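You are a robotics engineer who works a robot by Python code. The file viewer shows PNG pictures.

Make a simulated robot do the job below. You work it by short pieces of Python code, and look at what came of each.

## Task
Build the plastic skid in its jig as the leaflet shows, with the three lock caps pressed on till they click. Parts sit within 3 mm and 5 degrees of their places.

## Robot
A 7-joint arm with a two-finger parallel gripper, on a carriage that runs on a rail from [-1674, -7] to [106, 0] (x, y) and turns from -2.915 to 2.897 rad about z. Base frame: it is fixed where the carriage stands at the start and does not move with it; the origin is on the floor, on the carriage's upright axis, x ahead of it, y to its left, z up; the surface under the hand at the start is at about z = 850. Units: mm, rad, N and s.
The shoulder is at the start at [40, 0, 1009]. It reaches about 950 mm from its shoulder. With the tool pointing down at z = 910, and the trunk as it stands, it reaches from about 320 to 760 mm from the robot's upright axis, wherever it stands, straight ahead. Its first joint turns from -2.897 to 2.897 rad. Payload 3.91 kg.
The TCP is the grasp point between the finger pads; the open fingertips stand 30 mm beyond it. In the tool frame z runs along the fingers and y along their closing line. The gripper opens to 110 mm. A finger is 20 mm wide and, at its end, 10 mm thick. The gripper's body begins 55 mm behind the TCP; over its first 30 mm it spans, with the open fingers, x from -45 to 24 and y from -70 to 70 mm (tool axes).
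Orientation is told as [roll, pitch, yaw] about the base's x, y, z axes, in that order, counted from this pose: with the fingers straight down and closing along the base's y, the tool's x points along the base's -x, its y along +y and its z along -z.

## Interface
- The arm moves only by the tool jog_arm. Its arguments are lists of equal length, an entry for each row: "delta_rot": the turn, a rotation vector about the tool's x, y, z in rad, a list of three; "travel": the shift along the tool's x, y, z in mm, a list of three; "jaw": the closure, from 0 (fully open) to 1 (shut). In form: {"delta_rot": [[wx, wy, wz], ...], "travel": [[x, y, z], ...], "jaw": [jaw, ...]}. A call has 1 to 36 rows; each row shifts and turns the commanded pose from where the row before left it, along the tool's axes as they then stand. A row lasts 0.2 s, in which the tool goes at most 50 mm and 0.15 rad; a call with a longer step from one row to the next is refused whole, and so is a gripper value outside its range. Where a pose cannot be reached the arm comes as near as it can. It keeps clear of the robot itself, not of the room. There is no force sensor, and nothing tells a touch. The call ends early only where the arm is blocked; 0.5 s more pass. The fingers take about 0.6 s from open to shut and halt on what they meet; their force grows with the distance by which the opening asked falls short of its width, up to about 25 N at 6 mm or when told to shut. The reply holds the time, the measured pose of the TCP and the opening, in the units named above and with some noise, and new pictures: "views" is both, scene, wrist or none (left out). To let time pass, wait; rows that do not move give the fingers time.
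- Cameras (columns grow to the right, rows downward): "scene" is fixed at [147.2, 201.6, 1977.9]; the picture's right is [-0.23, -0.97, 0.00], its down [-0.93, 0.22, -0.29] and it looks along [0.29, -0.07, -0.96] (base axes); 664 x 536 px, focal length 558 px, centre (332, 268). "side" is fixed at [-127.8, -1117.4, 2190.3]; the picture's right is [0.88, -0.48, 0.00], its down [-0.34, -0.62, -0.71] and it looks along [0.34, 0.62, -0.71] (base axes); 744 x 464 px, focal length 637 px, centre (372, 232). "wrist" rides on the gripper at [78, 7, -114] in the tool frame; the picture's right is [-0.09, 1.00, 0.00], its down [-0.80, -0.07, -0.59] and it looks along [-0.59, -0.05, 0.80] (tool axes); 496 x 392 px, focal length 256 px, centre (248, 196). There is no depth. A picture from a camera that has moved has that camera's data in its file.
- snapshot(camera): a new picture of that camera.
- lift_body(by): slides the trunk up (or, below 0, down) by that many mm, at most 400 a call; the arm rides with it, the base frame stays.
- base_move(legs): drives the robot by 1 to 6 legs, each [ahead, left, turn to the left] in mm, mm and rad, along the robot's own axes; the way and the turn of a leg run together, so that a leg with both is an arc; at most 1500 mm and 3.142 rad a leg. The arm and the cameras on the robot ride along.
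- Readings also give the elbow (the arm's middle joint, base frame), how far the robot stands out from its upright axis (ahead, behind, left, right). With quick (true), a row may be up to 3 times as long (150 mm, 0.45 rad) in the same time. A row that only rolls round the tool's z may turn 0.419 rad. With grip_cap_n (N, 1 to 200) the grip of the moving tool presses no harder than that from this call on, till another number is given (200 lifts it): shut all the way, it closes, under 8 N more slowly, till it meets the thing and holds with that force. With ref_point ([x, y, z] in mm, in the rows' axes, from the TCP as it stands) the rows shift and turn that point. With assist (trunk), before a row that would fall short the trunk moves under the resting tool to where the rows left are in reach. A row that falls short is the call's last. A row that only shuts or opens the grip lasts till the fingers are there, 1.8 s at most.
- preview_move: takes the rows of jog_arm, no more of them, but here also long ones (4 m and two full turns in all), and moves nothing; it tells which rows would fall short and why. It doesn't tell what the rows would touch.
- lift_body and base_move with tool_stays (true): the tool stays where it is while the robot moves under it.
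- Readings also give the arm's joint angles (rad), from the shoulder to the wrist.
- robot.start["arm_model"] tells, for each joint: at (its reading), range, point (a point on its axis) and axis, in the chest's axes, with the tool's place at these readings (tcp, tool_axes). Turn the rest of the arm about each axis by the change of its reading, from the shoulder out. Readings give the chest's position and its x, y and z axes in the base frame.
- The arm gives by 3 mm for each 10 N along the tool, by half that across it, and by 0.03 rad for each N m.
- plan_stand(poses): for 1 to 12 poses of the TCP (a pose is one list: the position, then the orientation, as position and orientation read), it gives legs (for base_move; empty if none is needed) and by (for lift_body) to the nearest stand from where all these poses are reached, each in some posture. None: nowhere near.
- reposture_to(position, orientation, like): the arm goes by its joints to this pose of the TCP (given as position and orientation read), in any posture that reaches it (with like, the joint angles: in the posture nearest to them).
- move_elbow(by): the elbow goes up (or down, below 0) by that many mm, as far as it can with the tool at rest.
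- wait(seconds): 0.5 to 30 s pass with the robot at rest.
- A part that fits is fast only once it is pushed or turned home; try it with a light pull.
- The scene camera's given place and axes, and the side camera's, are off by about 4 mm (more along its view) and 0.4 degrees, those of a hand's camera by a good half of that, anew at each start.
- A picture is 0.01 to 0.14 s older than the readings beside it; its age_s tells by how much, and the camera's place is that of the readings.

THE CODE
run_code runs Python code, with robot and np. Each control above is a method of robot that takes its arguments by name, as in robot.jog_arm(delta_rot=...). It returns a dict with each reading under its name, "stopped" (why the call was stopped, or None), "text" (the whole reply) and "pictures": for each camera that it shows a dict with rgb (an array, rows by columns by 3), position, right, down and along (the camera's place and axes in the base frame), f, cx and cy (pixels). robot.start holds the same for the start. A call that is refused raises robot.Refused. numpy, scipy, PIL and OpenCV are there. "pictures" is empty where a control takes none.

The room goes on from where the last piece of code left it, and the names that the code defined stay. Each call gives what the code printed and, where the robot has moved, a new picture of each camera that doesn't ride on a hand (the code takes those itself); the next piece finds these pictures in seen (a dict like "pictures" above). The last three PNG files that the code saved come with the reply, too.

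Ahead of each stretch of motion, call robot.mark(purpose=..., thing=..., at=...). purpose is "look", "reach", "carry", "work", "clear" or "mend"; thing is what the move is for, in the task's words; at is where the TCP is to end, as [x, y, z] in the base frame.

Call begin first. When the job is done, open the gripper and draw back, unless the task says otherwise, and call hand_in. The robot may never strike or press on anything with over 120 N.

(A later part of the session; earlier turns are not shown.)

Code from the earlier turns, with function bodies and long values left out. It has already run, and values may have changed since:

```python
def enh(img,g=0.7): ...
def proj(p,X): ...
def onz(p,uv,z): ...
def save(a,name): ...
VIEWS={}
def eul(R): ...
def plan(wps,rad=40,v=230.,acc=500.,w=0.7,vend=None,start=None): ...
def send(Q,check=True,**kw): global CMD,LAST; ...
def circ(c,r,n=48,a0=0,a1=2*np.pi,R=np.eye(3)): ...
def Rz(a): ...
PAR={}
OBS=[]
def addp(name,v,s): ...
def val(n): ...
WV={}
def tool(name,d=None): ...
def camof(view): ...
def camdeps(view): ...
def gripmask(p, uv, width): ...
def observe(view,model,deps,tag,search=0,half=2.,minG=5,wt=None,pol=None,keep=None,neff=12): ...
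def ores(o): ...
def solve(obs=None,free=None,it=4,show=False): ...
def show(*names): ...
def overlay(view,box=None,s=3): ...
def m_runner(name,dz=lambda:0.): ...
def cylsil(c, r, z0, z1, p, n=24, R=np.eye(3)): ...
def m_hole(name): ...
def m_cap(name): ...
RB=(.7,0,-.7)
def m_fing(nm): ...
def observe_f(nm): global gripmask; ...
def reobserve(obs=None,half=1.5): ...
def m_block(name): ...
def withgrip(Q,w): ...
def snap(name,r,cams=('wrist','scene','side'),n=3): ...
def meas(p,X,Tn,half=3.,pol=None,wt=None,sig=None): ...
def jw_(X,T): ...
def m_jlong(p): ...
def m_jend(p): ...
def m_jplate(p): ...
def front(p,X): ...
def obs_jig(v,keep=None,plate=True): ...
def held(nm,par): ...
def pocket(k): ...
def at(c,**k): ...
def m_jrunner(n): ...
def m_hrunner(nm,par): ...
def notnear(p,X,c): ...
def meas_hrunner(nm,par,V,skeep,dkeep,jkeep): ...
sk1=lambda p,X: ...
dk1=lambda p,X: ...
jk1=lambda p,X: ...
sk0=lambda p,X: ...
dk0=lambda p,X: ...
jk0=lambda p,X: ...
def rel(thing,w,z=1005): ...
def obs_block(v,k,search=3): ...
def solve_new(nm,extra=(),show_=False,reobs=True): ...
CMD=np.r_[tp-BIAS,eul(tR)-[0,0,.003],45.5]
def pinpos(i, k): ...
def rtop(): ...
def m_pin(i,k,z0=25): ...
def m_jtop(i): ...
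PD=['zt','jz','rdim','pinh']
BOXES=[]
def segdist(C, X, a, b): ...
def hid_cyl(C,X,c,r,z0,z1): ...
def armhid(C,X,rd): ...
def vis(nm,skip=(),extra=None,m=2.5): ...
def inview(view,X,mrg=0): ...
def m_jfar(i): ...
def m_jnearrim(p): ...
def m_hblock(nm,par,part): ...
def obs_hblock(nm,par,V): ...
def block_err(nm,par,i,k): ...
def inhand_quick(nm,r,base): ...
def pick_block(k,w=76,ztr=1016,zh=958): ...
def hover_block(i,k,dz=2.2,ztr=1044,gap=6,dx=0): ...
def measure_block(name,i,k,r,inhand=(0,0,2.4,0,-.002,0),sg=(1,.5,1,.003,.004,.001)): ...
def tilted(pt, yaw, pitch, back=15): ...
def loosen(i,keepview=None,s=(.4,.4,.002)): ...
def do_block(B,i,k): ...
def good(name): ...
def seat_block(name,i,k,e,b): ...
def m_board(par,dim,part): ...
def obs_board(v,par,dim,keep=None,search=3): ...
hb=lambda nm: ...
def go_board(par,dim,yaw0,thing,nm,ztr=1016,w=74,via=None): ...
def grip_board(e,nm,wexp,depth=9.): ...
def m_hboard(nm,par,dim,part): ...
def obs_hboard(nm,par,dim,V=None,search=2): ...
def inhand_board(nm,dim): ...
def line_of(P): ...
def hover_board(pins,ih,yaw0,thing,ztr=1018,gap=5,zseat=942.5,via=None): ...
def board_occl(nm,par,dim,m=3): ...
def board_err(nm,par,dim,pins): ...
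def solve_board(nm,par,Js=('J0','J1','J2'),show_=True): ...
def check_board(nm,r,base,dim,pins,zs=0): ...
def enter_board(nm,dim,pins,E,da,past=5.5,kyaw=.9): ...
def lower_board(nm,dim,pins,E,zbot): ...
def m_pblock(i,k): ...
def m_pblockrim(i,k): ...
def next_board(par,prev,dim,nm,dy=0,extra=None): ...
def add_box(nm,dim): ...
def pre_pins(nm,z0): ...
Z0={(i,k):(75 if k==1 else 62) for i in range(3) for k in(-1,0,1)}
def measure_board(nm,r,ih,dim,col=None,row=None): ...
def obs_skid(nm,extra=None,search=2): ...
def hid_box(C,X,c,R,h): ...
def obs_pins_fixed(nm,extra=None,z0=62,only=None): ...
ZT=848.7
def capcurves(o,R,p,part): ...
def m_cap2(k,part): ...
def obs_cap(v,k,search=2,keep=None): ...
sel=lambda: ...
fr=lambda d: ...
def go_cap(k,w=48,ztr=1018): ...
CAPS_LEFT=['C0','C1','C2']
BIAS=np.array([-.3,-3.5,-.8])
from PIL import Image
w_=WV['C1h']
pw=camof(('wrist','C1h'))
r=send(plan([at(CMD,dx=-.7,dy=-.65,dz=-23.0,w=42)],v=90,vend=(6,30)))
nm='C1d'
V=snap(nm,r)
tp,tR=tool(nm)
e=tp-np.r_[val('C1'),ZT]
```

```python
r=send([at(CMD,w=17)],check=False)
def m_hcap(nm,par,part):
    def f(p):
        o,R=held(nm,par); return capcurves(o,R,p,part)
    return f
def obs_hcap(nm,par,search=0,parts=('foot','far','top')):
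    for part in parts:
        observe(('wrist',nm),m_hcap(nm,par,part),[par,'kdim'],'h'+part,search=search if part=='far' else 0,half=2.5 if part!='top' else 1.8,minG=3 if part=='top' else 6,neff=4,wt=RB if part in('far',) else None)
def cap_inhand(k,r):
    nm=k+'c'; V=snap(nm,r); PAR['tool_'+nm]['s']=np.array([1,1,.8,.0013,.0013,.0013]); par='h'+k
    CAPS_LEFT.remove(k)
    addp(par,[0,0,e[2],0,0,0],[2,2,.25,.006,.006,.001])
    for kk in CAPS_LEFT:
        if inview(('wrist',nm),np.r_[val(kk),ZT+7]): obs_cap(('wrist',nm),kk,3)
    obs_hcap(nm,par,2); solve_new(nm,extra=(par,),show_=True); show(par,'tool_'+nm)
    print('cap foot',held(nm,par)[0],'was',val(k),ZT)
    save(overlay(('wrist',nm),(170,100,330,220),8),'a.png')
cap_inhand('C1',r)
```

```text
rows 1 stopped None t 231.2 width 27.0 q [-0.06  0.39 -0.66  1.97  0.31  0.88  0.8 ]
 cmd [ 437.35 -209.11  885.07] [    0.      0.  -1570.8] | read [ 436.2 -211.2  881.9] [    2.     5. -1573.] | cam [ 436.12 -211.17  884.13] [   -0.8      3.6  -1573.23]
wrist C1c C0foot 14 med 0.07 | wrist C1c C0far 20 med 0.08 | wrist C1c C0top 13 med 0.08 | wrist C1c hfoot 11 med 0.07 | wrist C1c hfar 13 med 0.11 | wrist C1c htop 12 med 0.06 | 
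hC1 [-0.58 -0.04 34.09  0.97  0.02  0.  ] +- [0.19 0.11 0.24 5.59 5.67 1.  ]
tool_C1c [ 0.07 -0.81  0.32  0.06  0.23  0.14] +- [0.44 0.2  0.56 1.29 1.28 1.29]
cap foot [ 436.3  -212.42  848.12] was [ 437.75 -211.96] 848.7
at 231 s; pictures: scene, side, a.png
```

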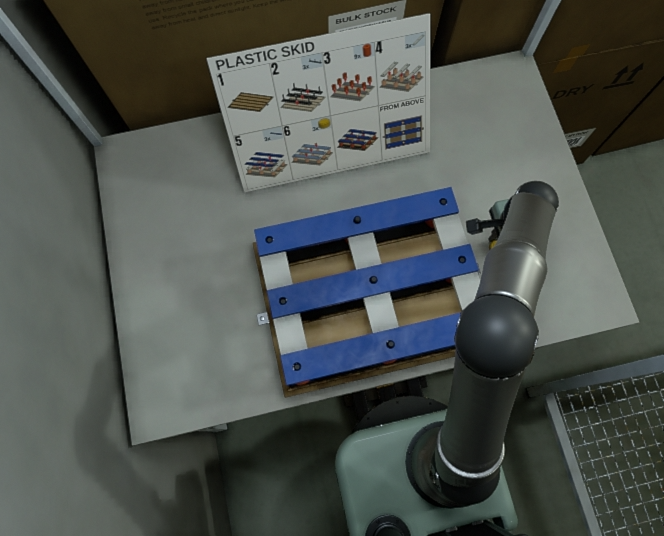

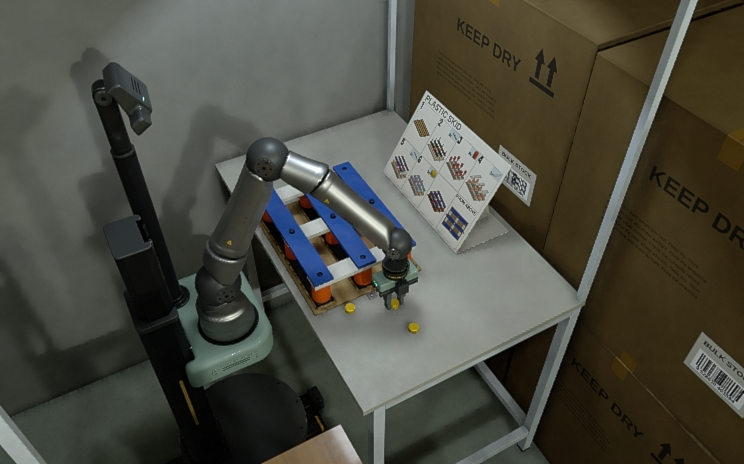

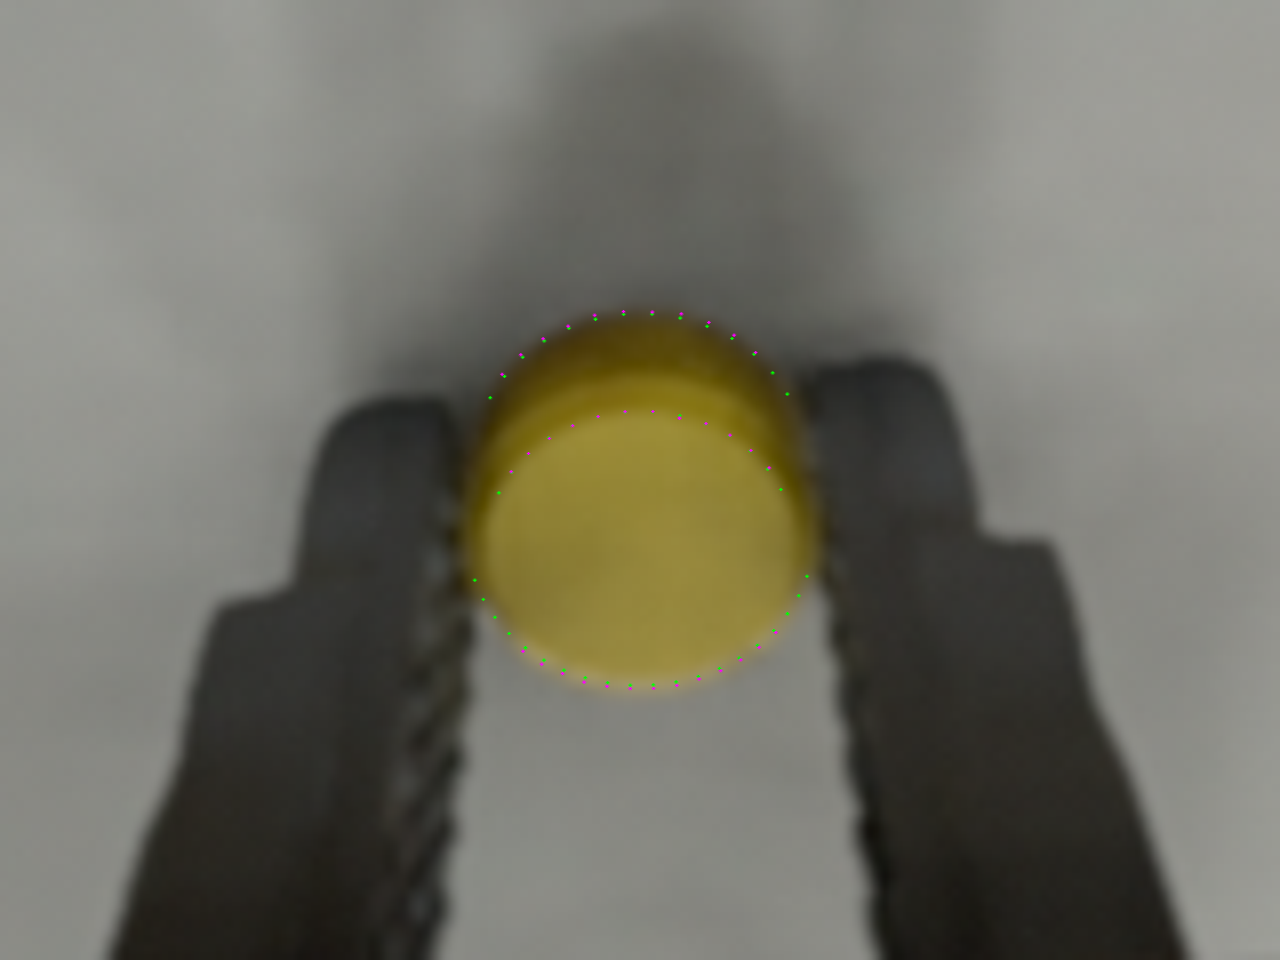

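```python
show('J0','J1','J2')
for nm in ('C1h','C1d','C1c'):
    obs_pins_fixed(nm,z0=Z0)
Js=('J0','J1','J2')
sel=[o for o in OBS if any(j in o['deps'] for j in Js)]
print([(o['key'][0],o['key'][1] if o['key'][0]=='wrist' else '',o['key'][2],int(o['ok'].sum()),round(float(np.median(ores(o))),2)) for o in sel])
V=VIEWS['C1c']
save(overlay(('scene',V['scene']),(335,200,415,360),8),'a.png')
print(BOXES[-1], val('udim'), val('wdim'))
print([k for k in PAR if not k.startswith(('bias','tool_'))])
```

```text
J0 [275.8   70.17   2.29] +- [0.18 0.23 2.5 ]
J1 [401.03  71.04   4.79] +- [0.23 0.25 2.5 ]
J2 [525.54  72.34   1.87] +- [0.15 0.13 0.95]
[('scene', '', 'p2-1', 26, 0.02), ('scene', '', 'p21', 25, 0.03), ('side', '', 'p00', 26, 0.12), ('side', '', 'p10', 26, 0.07), ('side', '', 'p2-1', 26, 0.08), ('side', '', 'p20', 26, -0.01), ('side', '', 'p21', 25, -0.03), ('scene', '', 'p00', 26, 0.09), ('scene', '', 'p2-1', 26, 0.02), ('scene', '', 'p21', 25, 0.03), ('side', '', 'p00', 26, 0.14), ('side', '', 'p10', 26, 0.04), ('side', '', 'p2-1', 26, 0.08), ('side', '', 'p20', 26, 0.01), ('side', '', 'p00', 26, 0.15), ('side', '', 'p10', 26, 0.07), ('wrist', 'u2', 'p10', 24, 0.01), ('scene', '', 'p00', 26, 0.29), ('scene', '', 'p10', 26, 0.62), ('scene', '', 'p20', 26, 0.42), ('side', '', 'p00', 26, 0.37), ('side', '', 'p10', 8, 0.32), ('scene', '', 'p00', 26, 0.29), ('scene', '', 'p10', 26, 0.59), ('scene', '', 'p20', 26, 0.43), ('side', '', 'p00', 26, 0.38), ('scene', '', 'p00', 26, 0.29), ('scene', '', 'p10', 26, 0.58), ('scene', '', 'p20', 26, 0.43), ('side', '', 'p00', 26, 0.37)]
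(array([525.85,  72.63, 947.88]), array([[-0.  ,  1.  ,  0.01],
       [-1.  , -0.  , -0.  ],
       [-0.  , -0.01,  1.  ]]), array([199.08,  27.45,   6.2 ])) [398.16  54.9  174.85   7.15  12.  ] [301.75  50.36 125.21   6.89  12.  ]
['cal_scene', 'cal_side', 'cal_wrist', 'zt', 'rdim', 'bdim', 'cdim', 'B0', 'B1', 'B2', 'B3', 'B4', 'B5', 'B6', 'B7', 'B8', 'C0', 'C1', 'C2', 'R2', 'R1', 'R0', 'fdim', 'jig', 'jdim', 'jplate', 'hR2', 'hR2q', 'hR2s', 'J0', 'jz', 'hR1', 'hR1s', 'hR1t', 'hR1u', 'hR0', 'hR0q', 'hR0s', 'B1n', 'J1', 'J2', 'pinh', 'hb21', 'bh', 'hb21a', 'hb21s', 'hb20', 'hb20s', 'pbz21', 'pb21', 'hb2-1', 'hb2-1s', 'hb11', 'hb11s', 'hb10', 'hb10s', 'hb1-1', 'hb1-1s', 'hb01', 'hb01s', 'hb00', 'hb00s', 'hb0-1', 'hb0-1s', 'wdim', 'udim', 'W0', 'U0', 'hW0c', 'hw1', 'hw1a', 'hw1s', 'pb01', 'pb00', 'pb0-1', 'pb11', 'pb10', 'pb1-1', 'pb20', 'pb2-1', 'W1', 'hW1c', 'hw0', 'hw0a', 'hw0s', 'W2', 'hW2c', 'hw-1', 'hw-1a', 'hw-1s', 'hU0c', 'hu0', 'hu0a', 'hu0s', 'U1', 'hU1c', 'hu1', 'hu1a', 'hu1s', 'U2', 'hU2c', 'hu2', 'hu2a', 'hu2s', 'kdim', 'hC1']
at 231 s; pictures: a.png
```

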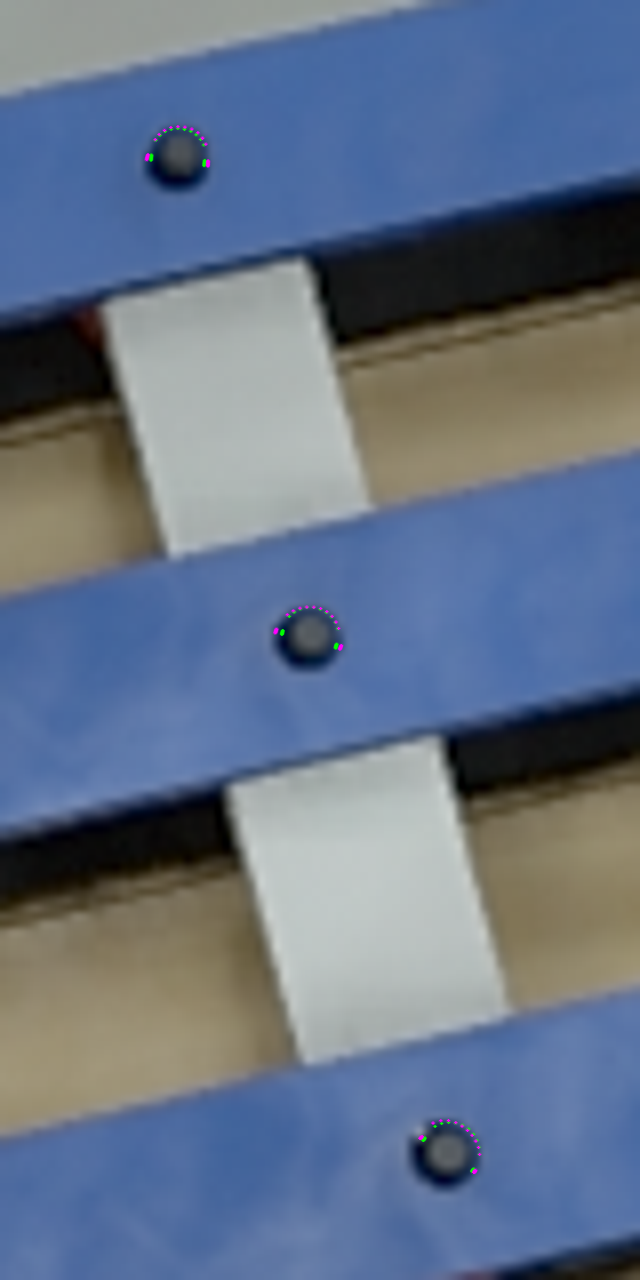

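```python
ids={id(VIEWS[n][c]) for n in('C1h','C1d','C1c') for c in('scene','side')}
OBS[:]=[o for o in OBS if not(o['key'][1] in ids and o['key'][2].startswith('p'))]
# centroid of the grey pin tops in the scene picture
p=camof(('scene',VIEWS['C1c']['scene'])); im=np.mean([VIEWS[n]['scene']['rgb'] for n in('C1h','C1d','C1c')],0)
for i in range(3):
    P=pinpos(i,0); u=proj(p,P[None])[0]
    yy,xx=np.mgrid[int(u[1])-4:int(u[1])+5,int(u[0])-4:int(u[0])+5]
    s=im[yy,xx]; g=np.clip(s[...,0]-0.5*s[...,2]-3,0,None)*(np.hypot(xx+.5-u[0],yy+.5-u[1])<3.6)
    c=np.array([(g*(xx+.5)).sum(),(g*(yy+.5)).sum()])/g.sum(); print(i,P,u,c,onz(p,c,P[2])-P)
def carry_cap(k,i,gap=24,ztr=1024):
    P=pinpos(i,0); h=val('h'+k); yw=-np.pi/2
    x,y=P[:2]-BIAS[:2]-[0,h[0]]; z=P[2]+gap+h[2]+1.5
    robot.mark(purpose='carry',thing='yellow lock cap',at=[float(P[0]),float(P[1]),float(954+h[2])])
    ztr=max(ztr,z+8)
    return send(plan([at(CMD,z=ztr),[x,y,ztr,0,0,yw,CMD[6]],[x,y,z,0,0,yw,CMD[6]]],rad=[40,30]))
r=carry_cap('C1',2)
V=snap('k2',r); save(np.array(Image.fromarray(enh(V['wrist']['rgb'],.7).astype('uint8')).crop((0,0,496,240)).resize((1488,720),Image.BICUBIC)),'a.png')
```

```text
0 [275.8   70.17 963.  ] [391.42 343.75] [390.88 344.07] [-0.36  1.11  0.  ]
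1 [401.03  71.04 963.  ] [373.88 279.03] [373.87 279.38] [-0.66  0.19  0.  ]
2 [525.54  72.34 963.  ] [357.35 218.9 ] [357.51 219.2 ] [-0.67 -0.14  0.  ]
rows 12 stopped None t 234.1 width 27.0 q [-0.57  0.3  -0.53  1.63  0.16  1.26  1.58]
 cmd [ 525.84   76.42 1022.59] [    0.      0.  -1570.8] | read [ 524.5   72.4 1022.4] [   -1.     6. -1574.] | cam [ 525.18   74.69 1023.84] [    2.22     3.14 -1575.6 ]
at 234 s; pictures: scene, side, a.png
```

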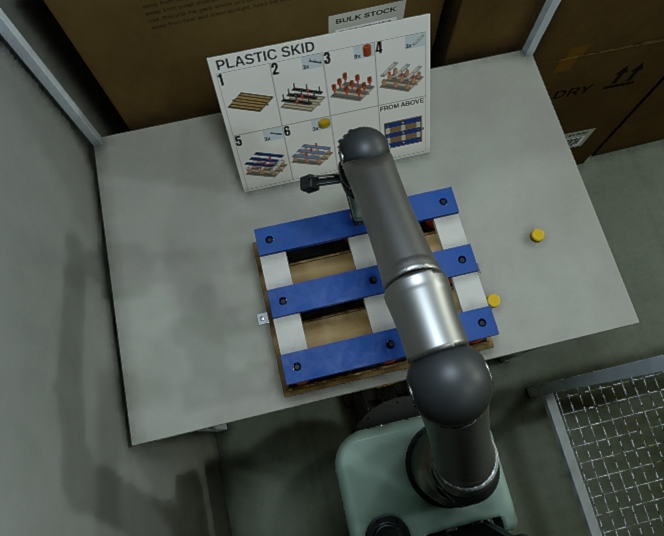

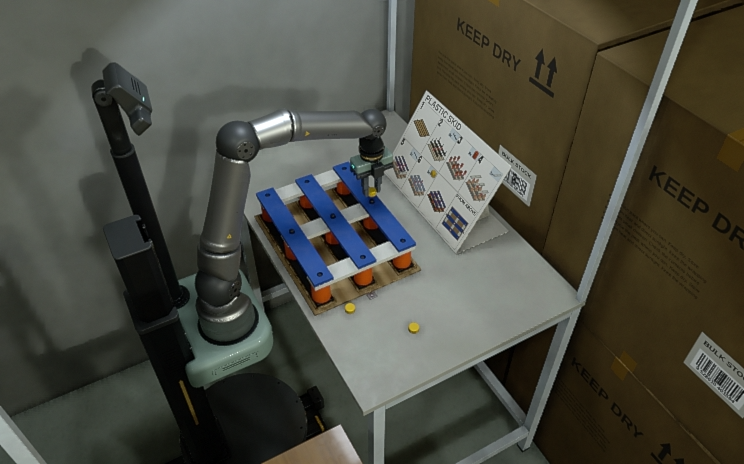

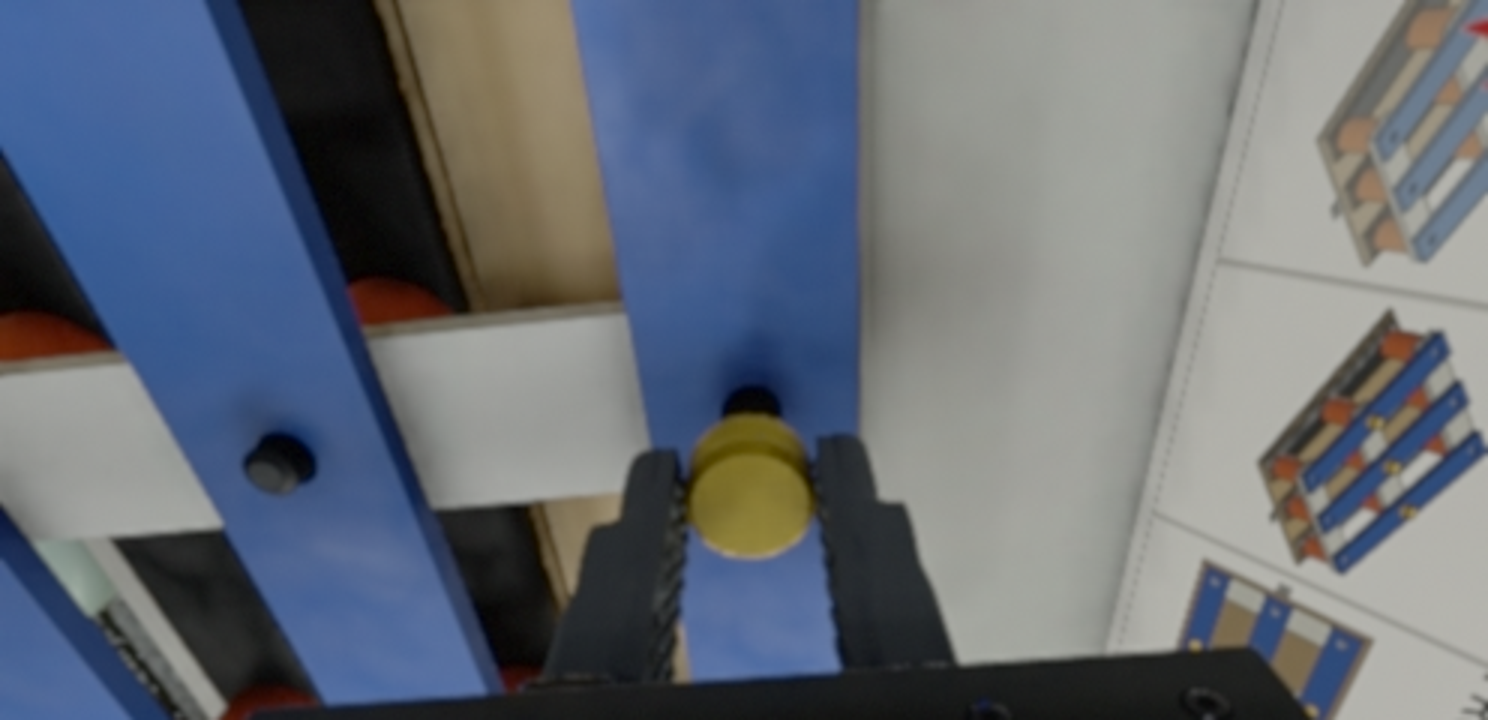

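```python
ZB=954.0
def m_line(par,a,b,n=14):   # straight edge of a placed board: par=(x,y,z,yaw), a,b in its axes
    def f(p):
        x,y,z,an=val(par); R=Rz(an); A=np.array([x,y,z])+R@a; B=np.array([x,y,z])+R@b
        X=A+np.linspace(0,1,n)[:,None]*(B-A); return X,np.tile((B-A)/np.linalg.norm(B-A),(n,1))
    return f
for i in range(3):
    x,y,a=val('J%d'%i); addp('PU%d'%i,[x,y,ZB,a],[.45,.45,.3,.003])
addp('PW',[pinpos(1,0)[0],pinpos(1,0)[1],ZB-12,np.arctan2(pinpos(2,0)[1]-pinpos(0,0)[1],250)],[.4,.4,.3,.003])
def capmask(nm,par,m=2.0):
    def f(C,X):
        o,R=held(nm,par); return hid_cyl(C,X,o,13.7+m,o[2],o[2]+13.5)
    return f
def m_hole(i):
    def f(p):
        o=val('PU%d'%i)[:3]; cam=np.array(p['position'])-o; a=np.arctan2(cam[1],cam[0]); return circ(o,val('udim')[3],10,a-1.2,a+1.2)
    return f
def obs_deck(nm,par=None,capped=()):
    v=('wrist',nm); p=camof(v); C=np.array(p['position']); ex=capmask(nm,par) if par else (lambda C,X:np.zeros(len(X),bool))
    kp=lambda p,X:~ex(np.array(p['position']),X)&(proj(p,X)[:,0]>4)&(proj(p,X)[:,0]<492)&(proj(p,X)[:,1]>4)
    hw=val('udim')[1]/2; ww=val('wdim')[1]/2
    for i in range(3):
        P=pinpos(i,0); U='PU%d'%i
        if abs(P[0]-C[0])>170: continue
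        for sg in(1,-1):
            xe=P[0]+sg*hw; z=-12 if (C[0]-xe)*sg>0 else 0      # silhouette edge: lower edge where the side faces the camera
            if z==0: observe(v,m_line(U,np.array([sg*hw,-30,0]),np.array([sg*hw,75,0]),24),[U],U+'e%d'%sg,half=3,minG=6,wt=RB,keep=kp,neff=8)
        if i not in capped:
            observe(v,m_pin(i,0,86.5),PD+['J%d'%i],'p%d0'%i,half=2,minG=6,neff=6,keep=kp)
            observe(v,m_hole(i),[U],U+'h',half=2,minG=6,neff=4,keep=kp)
    for j,(a,b) in enumerate(((-92,-36),(36,92))):
        if abs(val('PW')[0]+(a+b)/2-C[0])<140:
            observe(v,m_line('PW',np.array([a,-ww,0]),np.array([b,-ww,0])),['PW'],'wf%d'%j,half=3,minG=8,keep=kp,neff=5)
            observe(v,m_line('PW',np.array([a,ww,0]),np.array([b,ww,0])),['PW'],'wn%d'%j,half=1.5,minG=6,keep=kp,neff=5)
def hover_cap(nm,i,par0,capped=(),first=True):
    PAR['tool_'+nm]['s']=np.array([1,1,.8,.0013,.0013,.0013])
    par='h'+nm; addp(par,val(par0),[.5,.3,.25,.012,.006,.001])
    obs_hcap(nm,par); obs_deck(nm,par,capped)
    ex=(par,'PU0','PU1','PU2','PW','J0','J1','J2')
    solve_new(nm,ex); obs_deck(nm,par,capped); solve_new(nm,ex,reobs=False)
    print([(o['key'][2],int(o['ok'].sum()),round(float(np.median(ores(o))),2)) for o in OBS if 'tool_'+nm in o['deps']])
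    show(par,'tool_'+nm,'J%d'%i,'PU%d'%i,'PW'); o,R=held(nm,par); d=o-pinpos(i,0); tp,tR=tool(nm)
    print('cap foot minus pin top',d,'tilt',eul(R)[:2]*1000 if False else R[:2,2]*1000,'tool-cmd',tp-CMD[:3],(eul(tR)-CMD[3:6])*1000)
    save(overlay(('wrist',nm),(0,0,496,240),3),'a.png'); save(overlay(('wrist',nm),(200,105,300,200),10),'b.png'); return d
d=hover_cap('k2',2,'hC1')
```

```text
[('hfoot', 11, 0.61), ('hfar', 13, 0.1), ('htop', 12, -0.02), ('PU1e-1', 23, -0.3), ('p10', 26, 0.16), ('PU1h', 10, 0.09), ('PU2e1', 17, -0.05), ('PU2e-1', 17, 0.07), ('PU2h', 10, 0.11), ('wf1', 8, 0.03), ('wn1', 14, 0.01)]
hk2 [-0.52  0.08 33.98 -0.49 -0.09  0.  ] +- [0.18 0.14 0.24 9.27 5.65 1.  ]
tool_k2 [ 0.34  0.33 -0.47 -0.8  -0.52 -0.78] +- [0.32 0.25 0.42 1.25 1.25 1.11]
J2 [525.54  72.34   1.85] +- [0.15 0.13 0.95]
PU2 [525.48  72.56 953.88   0.48] +- [0.3  0.27 0.28 1.75]
PW [401.03  70.84 942.08   7.33] +- [0.4  0.24 0.29 2.41]
cap foot minus pin top [-0.65  0.05 24.94] tilt [-0.03 -5.11] tool-cmd [-1.   -3.69 -0.66] [-0.48  5.2  -3.98]
at 234 s; pictures: a.png, b.png
```

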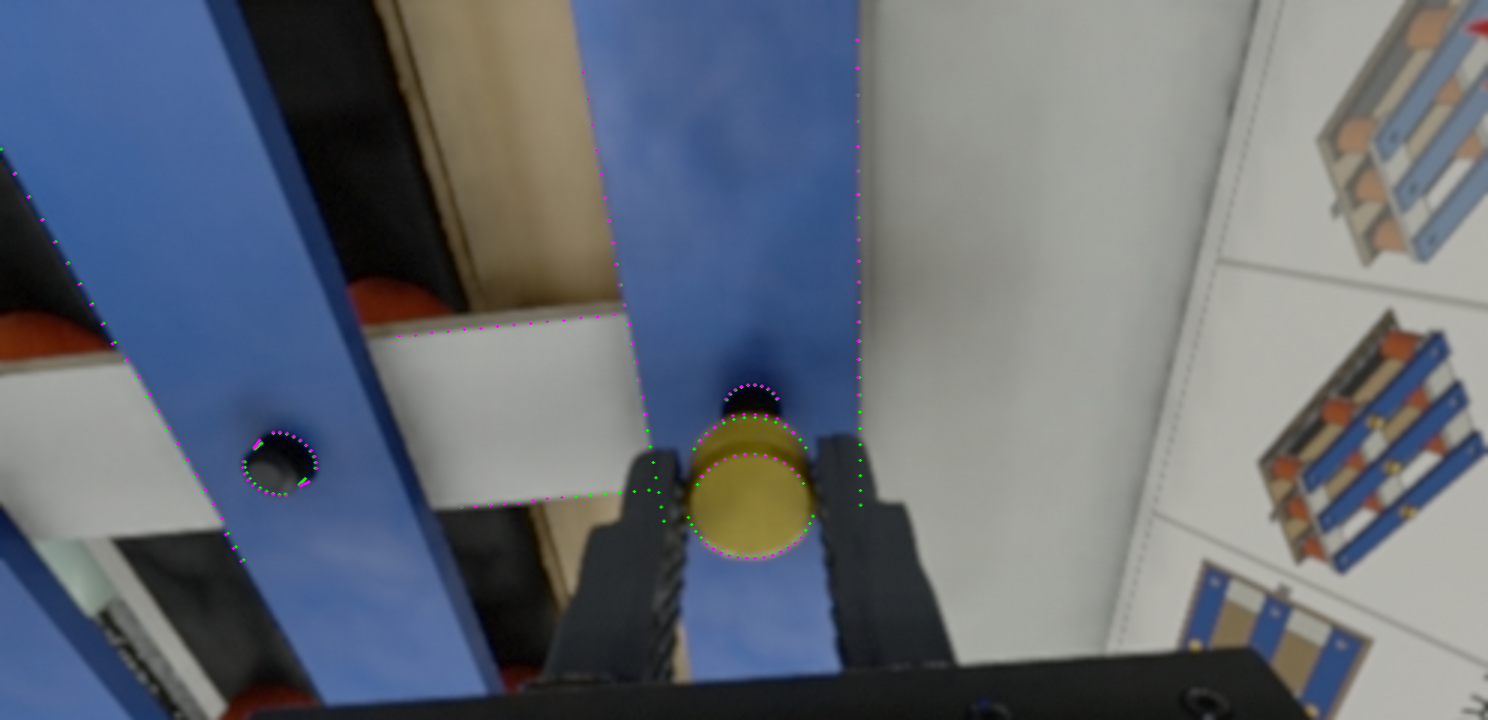

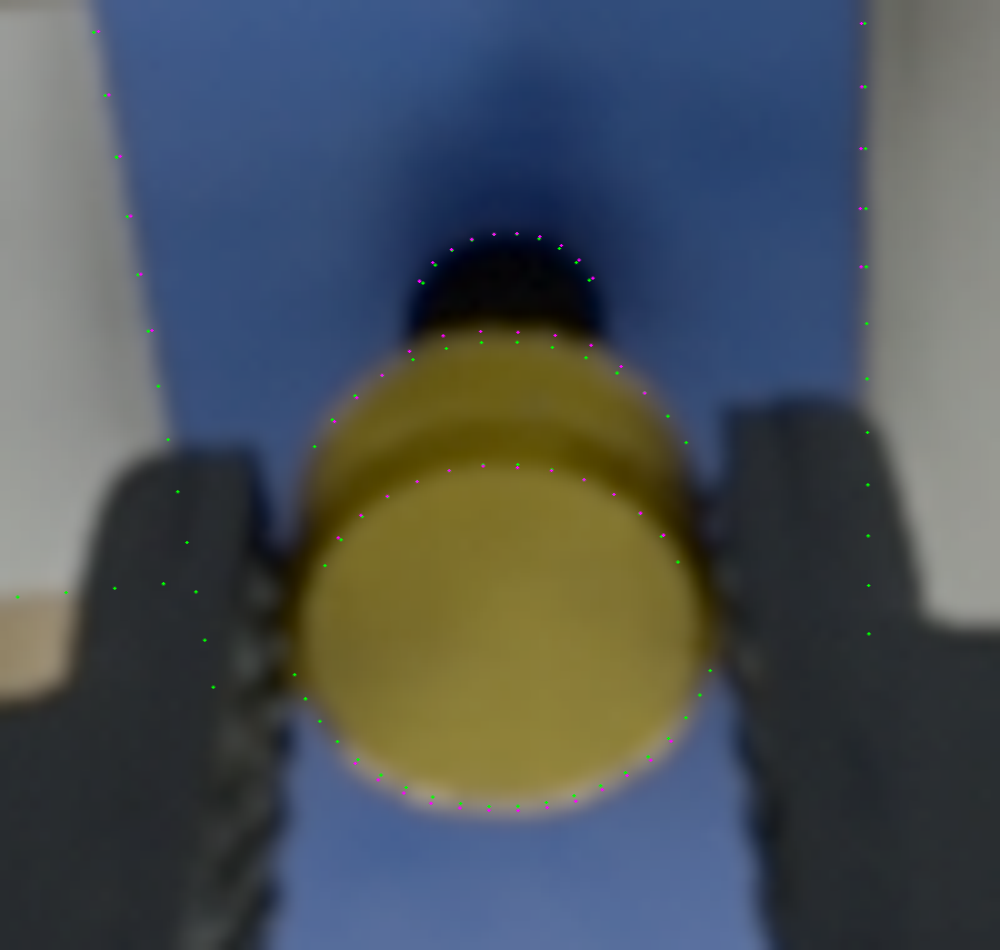

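```python
r=send(plan([at(CMD,dx=.5,dy=0,dz=-22.9)],v=80,vend=(6,25)))
V=snap('k2a',r); d=hover_cap('k2a',2,'hk2')
```

```text
rows 3 stopped None t 234.9 width 27.0 q [-0.56  0.32 -0.52  1.67  0.18  1.2   1.57]
 cmd [526.34  76.42 999.69] [    0.      0.  -1570.8] | read [525.7  70.9 999.4] [   -1.     6. -1574.] | cam [ 526.74   73.23 1001.02] [   -0.7      3.64 -1573.09]
[('hfoot', 11, 0.29), ('hfar', 13, 0.15), ('htop', 12, -0.06), ('PU1e-1', 16, 0.1), ('p10', 26, 0.23), ('PU1h', 10, 0.04), ('PU2e1', 15, 0.01), ('PU2e-1', 15, -0.03), ('wf1', 7, 0.05), ('wn1', 14, -0.03)]
hk2a [-0.36  0.03 33.84  0.4   0.64  0.  ] +- [0.18 0.13 0.24 9.18 5.64 1.  ]
tool_k2a [ 0.57  1.61 -0.73  0.21 -0.14  0.36] +- [0.16 0.2  0.27 1.25 1.23 1.05]
J2 [525.54  72.34   1.88] +- [0.15 0.13 0.95]
PU2 [525.44  72.54 953.82  -0.32] +- [0.11 0.23 0.26 1.31]
PW [401.03  70.9  942.13   6.88] +- [0.4  0.19 0.27 2.07]
cap foot minus pin top [0.73 0.02 1.83] tilt [ 1.24 -6.85] tool-cmd [-0.07 -3.91 -1.02] [-0.86  6.21 -2.85]
at 235 s; pictures: scene, side, a.png, b.png
```

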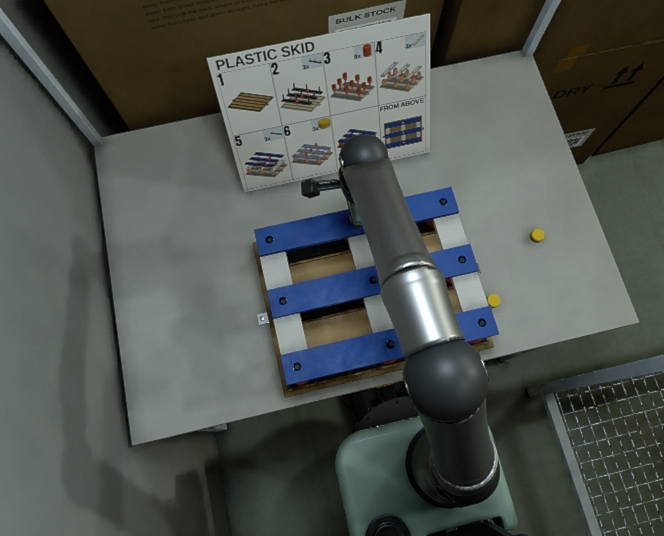

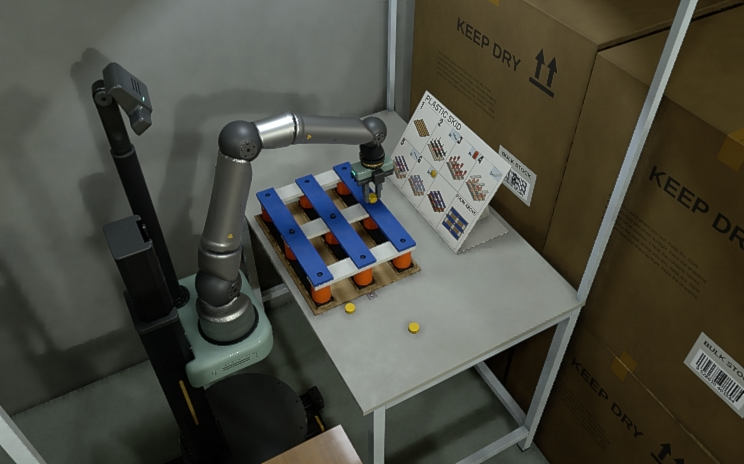

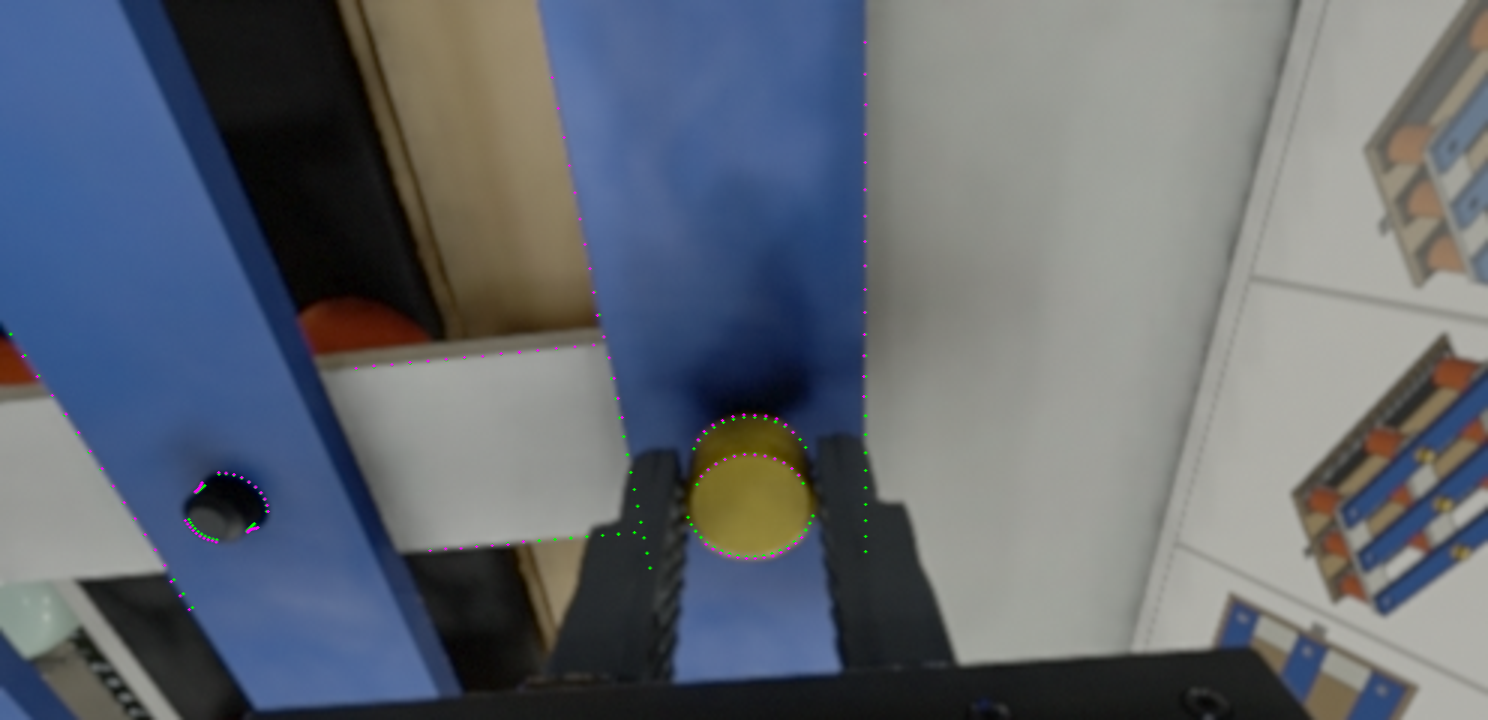

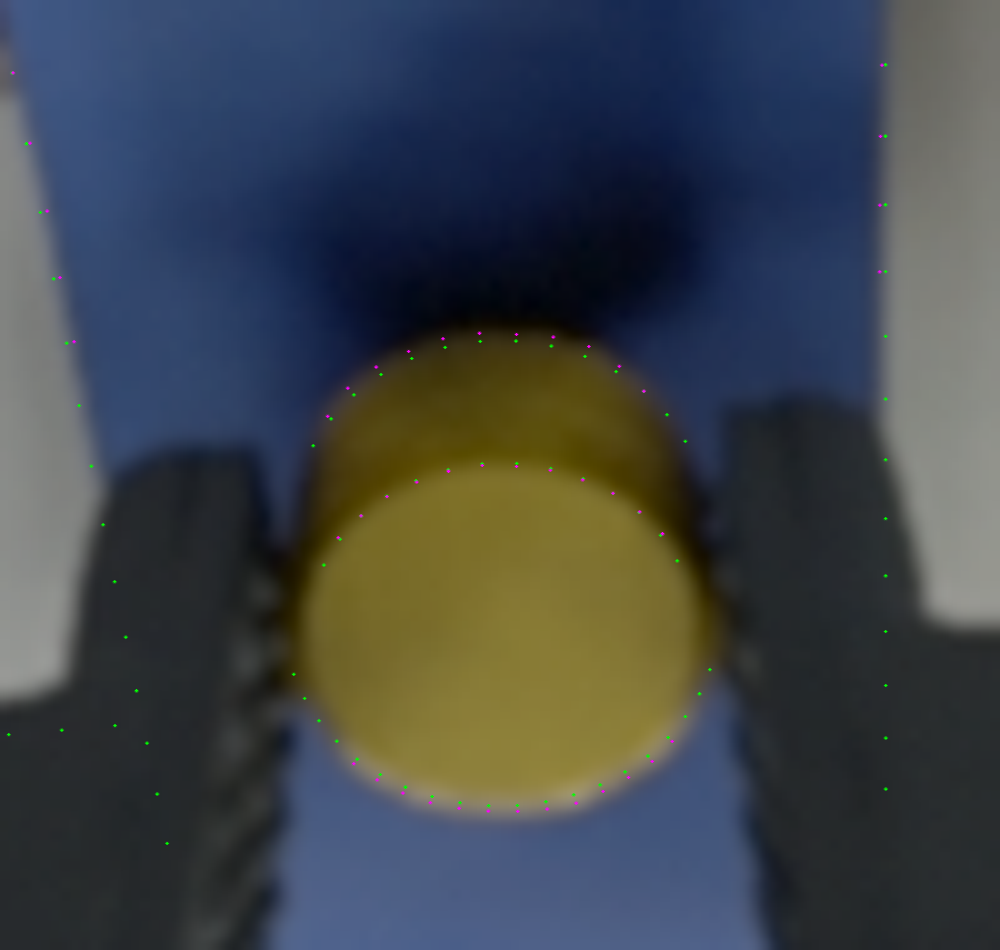

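```python
robot.mark(purpose='work',thing='yellow lock cap',at=[525.5,72.3,988.0])
r=send([at(CMD,dx=-.7,dz=-1.5),at(CMD,dx=-.8,dz=-4.5),at(CMD,dx=-.8,dz=-8),at(CMD,dx=-.8,dz=-11.5)])
V=snap('k2b',r); d=hover_cap('k2b',2,'hk2a')
```

```text
rows 4 stopped None t 236.1 width 27.0 q [-0.56  0.33 -0.52  1.69  0.18  1.18  1.57]
 cmd [525.54  76.42 988.19] [    0.      0.  -1570.8] | read [525.   71.3 990.7] [   -1.     4. -1574.] | cam [525.45  72.98 990.79] [    1.03     1.35 -1574.24]
[('hfoot', 11, 0.15), ('hfar', 13, 0.12), ('htop', 12, -0.02), ('PU1e-1', 14, 0.09), ('p10', 26, 0.19), ('PU1h', 10, 0.03), ('PU2e1', 15, -0.02), ('PU2e-1', 15, -0.0), ('wf1', 7, 0.06), ('wn1', 14, -0.02)]
hk2b [-0.39  0.04 33.7   1.07  0.94  0.  ] +- [0.18 0.13 0.24 9.13 5.63 1.  ]
tool_k2b [ 0.48  0.9  -1.32  0.34 -0.49  0.49] +- [0.14 0.19 0.24 1.24 1.21 1.01]
J2 [525.54  72.34   1.88] +- [0.15 0.13 0.95]
PU2 [525.43  72.52 953.73  -0.67] +- [0.09 0.23 0.24 1.1 ]
PW [401.03  70.95 942.18   6.61] +- [0.4  0.17 0.26 1.84]
cap foot minus pin top [-0.04 -0.38 -7.32] tilt [ 1.57 -5.29] tool-cmd [-0.06 -4.22  1.19] [-0.51  4.34 -2.71]
at 236 s; pictures: scene, side, a.png, b.png
```

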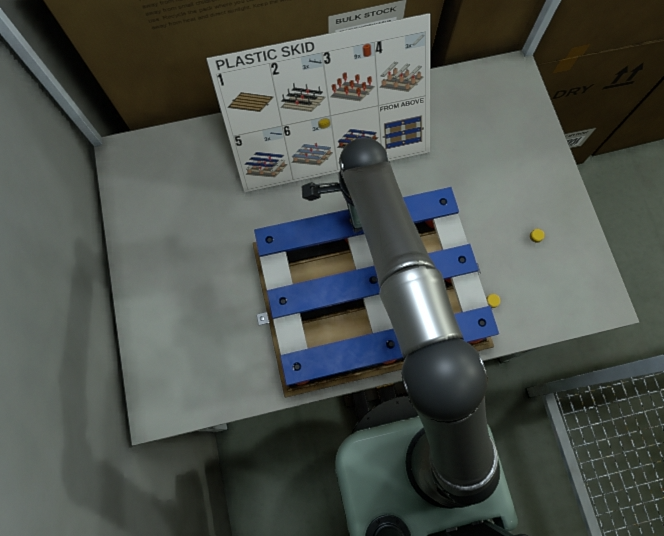

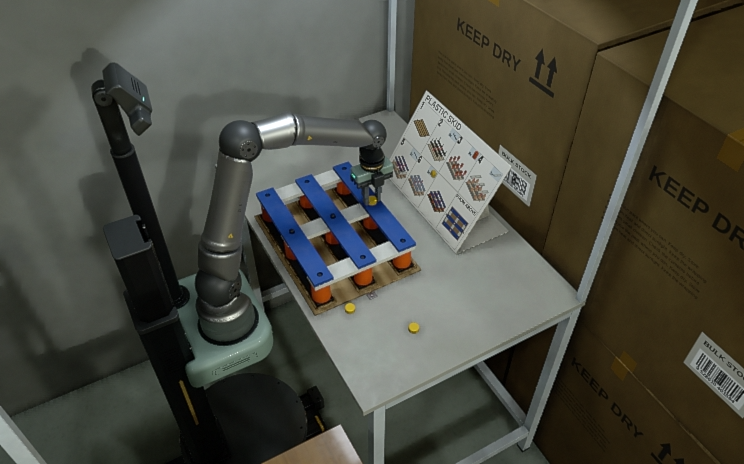

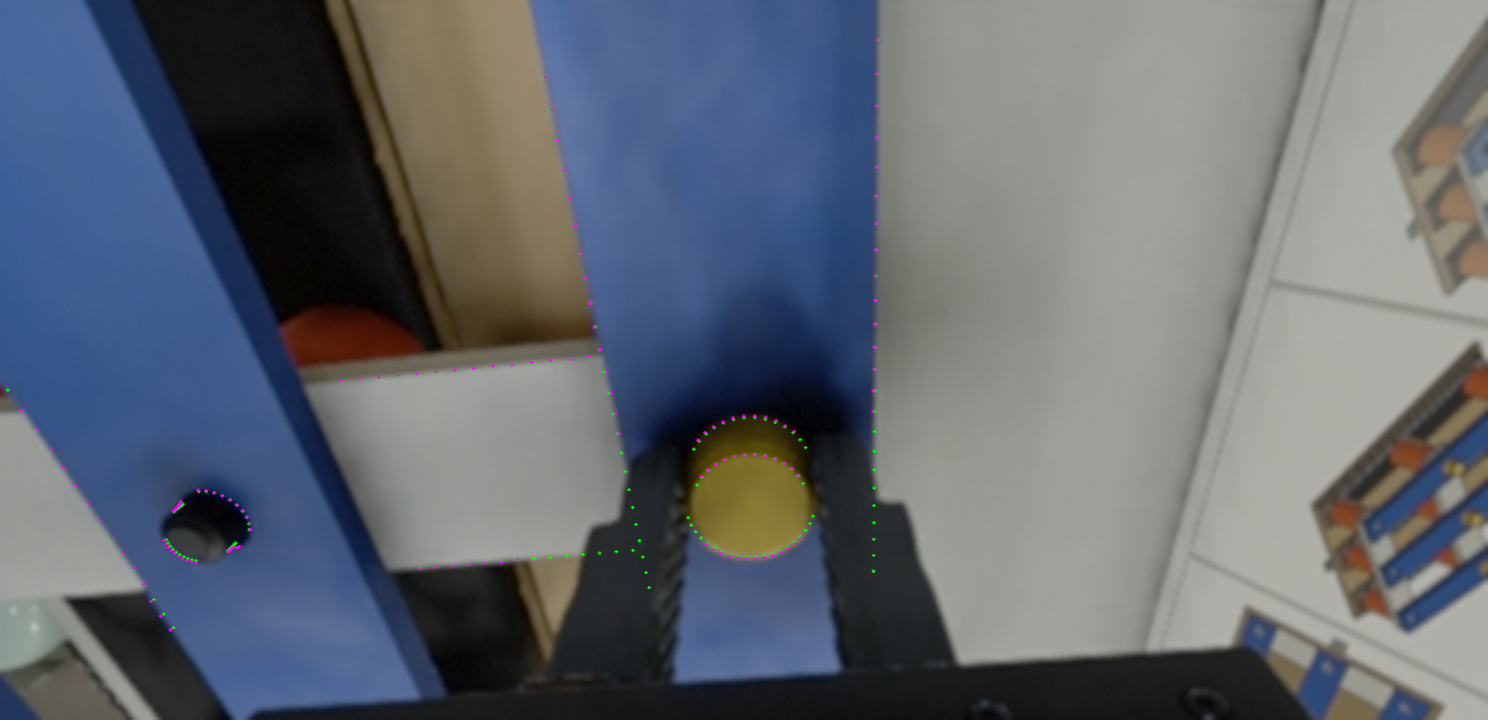

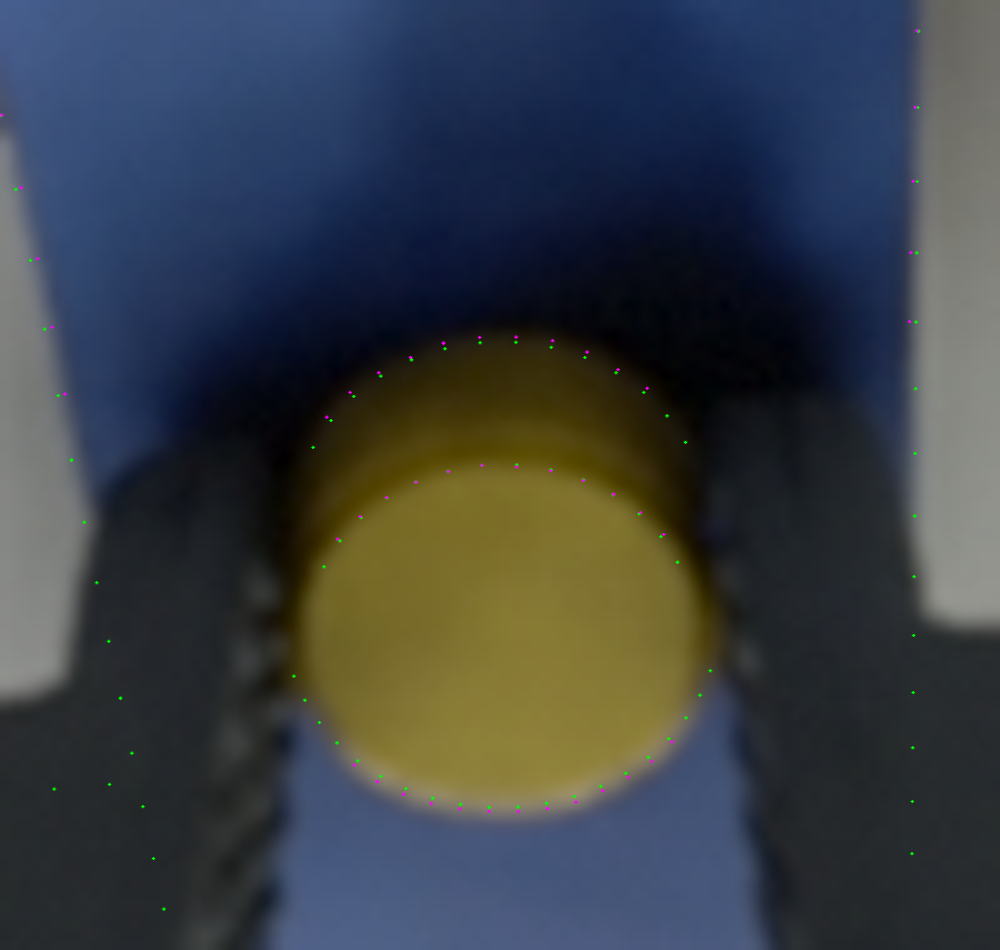

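```python
r=send([at(CMD,dz=-3),at(CMD,dz=-6),at(CMD,dz=-8.5)])
PAR['hk2b']['m']=val('hk2b').copy()
def hover_cap(nm,i,par0,capped=(),sz=.25):
    PAR['tool_'+nm]['s']=np.array([1,1,.8,.0013,.0013,.0013])
    par='h'+nm; addp(par,val(par0),[.5,.3,sz,.012,.006,.001])
    obs_hcap(nm,par); obs_deck(nm,par,capped)
    ex=(par,'PU0','PU1','PU2','PW','J0','J1','J2')
    solve_new(nm,ex); obs_deck(nm,par,capped); obs_hcap(nm,par); solve_new(nm,ex,reobs=False)
    print([(o['key'][2],int(o['ok'].sum()),round(float(np.median(ores(o))),2)) for o in OBS if 'tool_'+nm in o['deps']])
    show(par,'tool_'+nm,'J%d'%i,'PU%d'%i,'PW'); o,R=held(nm,par); d=o-pinpos(i,0); tp,tR=tool(nm)
    print('cap foot minus pin top',d,'above board',round(o[2]-val('PU%d'%i)[2],2),'tilt',R[:2,2]*1000,'tool-cmd',tp-CMD[:3],(eul(tR)-CMD[3:6])*1000)
    save(overlay(('wrist',nm),(0,0,496,240),3),'a.png'); save(overlay(('wrist',nm),(200,105,300,200),10),'b.png'); return d
V=snap('k2c',r); d=hover_cap('k2c',2,'hk2b',sz=.8)
```

```text
rows 3 stopped None t 236.9 width 27.0 q [-0.56  0.33 -0.52  1.7   0.18  1.16  1.57]
 cmd [525.54  76.42 979.69] [    0.      0.  -1570.8] | read [524.5  72.  986.3] [    7.     5. -1573.] | cam [524.33  73.64 986.97] [    6.86     3.63 -1575.3 ]
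[('PU1e-1', 13, 0.07), ('p10', 26, 0.07), ('PU1h', 10, -0.01), ('PU2e1', 14, -0.0), ('PU2e-1', 14, -0.01), ('wf1', 7, 0.04), ('wn1', 14, -0.05), ('hfoot', 11, 0.09), ('hfar', 13, 0.24), ('htop', 12, 0.03)]
hk2c [-0.94 -0.03 31.13  2.18  0.69 -0.  ] +- [0.3  0.13 0.54 9.14 5.63 1.  ]
tool_k2c [0.75 0.53 0.   0.34 0.07 0.28] +- [0.13 0.18 0.23 1.24 1.2  1.  ]
J2 [525.54  72.34   1.88] +- [0.15 0.13 0.95]
PU2 [525.42  72.5  953.67  -0.82] +- [0.08 0.23 0.22 0.97]
PW [401.03  71.   942.22   6.23] +- [0.4  0.16 0.25 1.67]
cap foot minus pin top [-0.1  -0.59 -7.83] above board 1.5 tilt [-4.76 -6.03] tool-cmd [-0.28 -3.89  6.61] [ 6.93  5.34 -1.92]
at 237 s; pictures: scene, side, a.png, b.png
```

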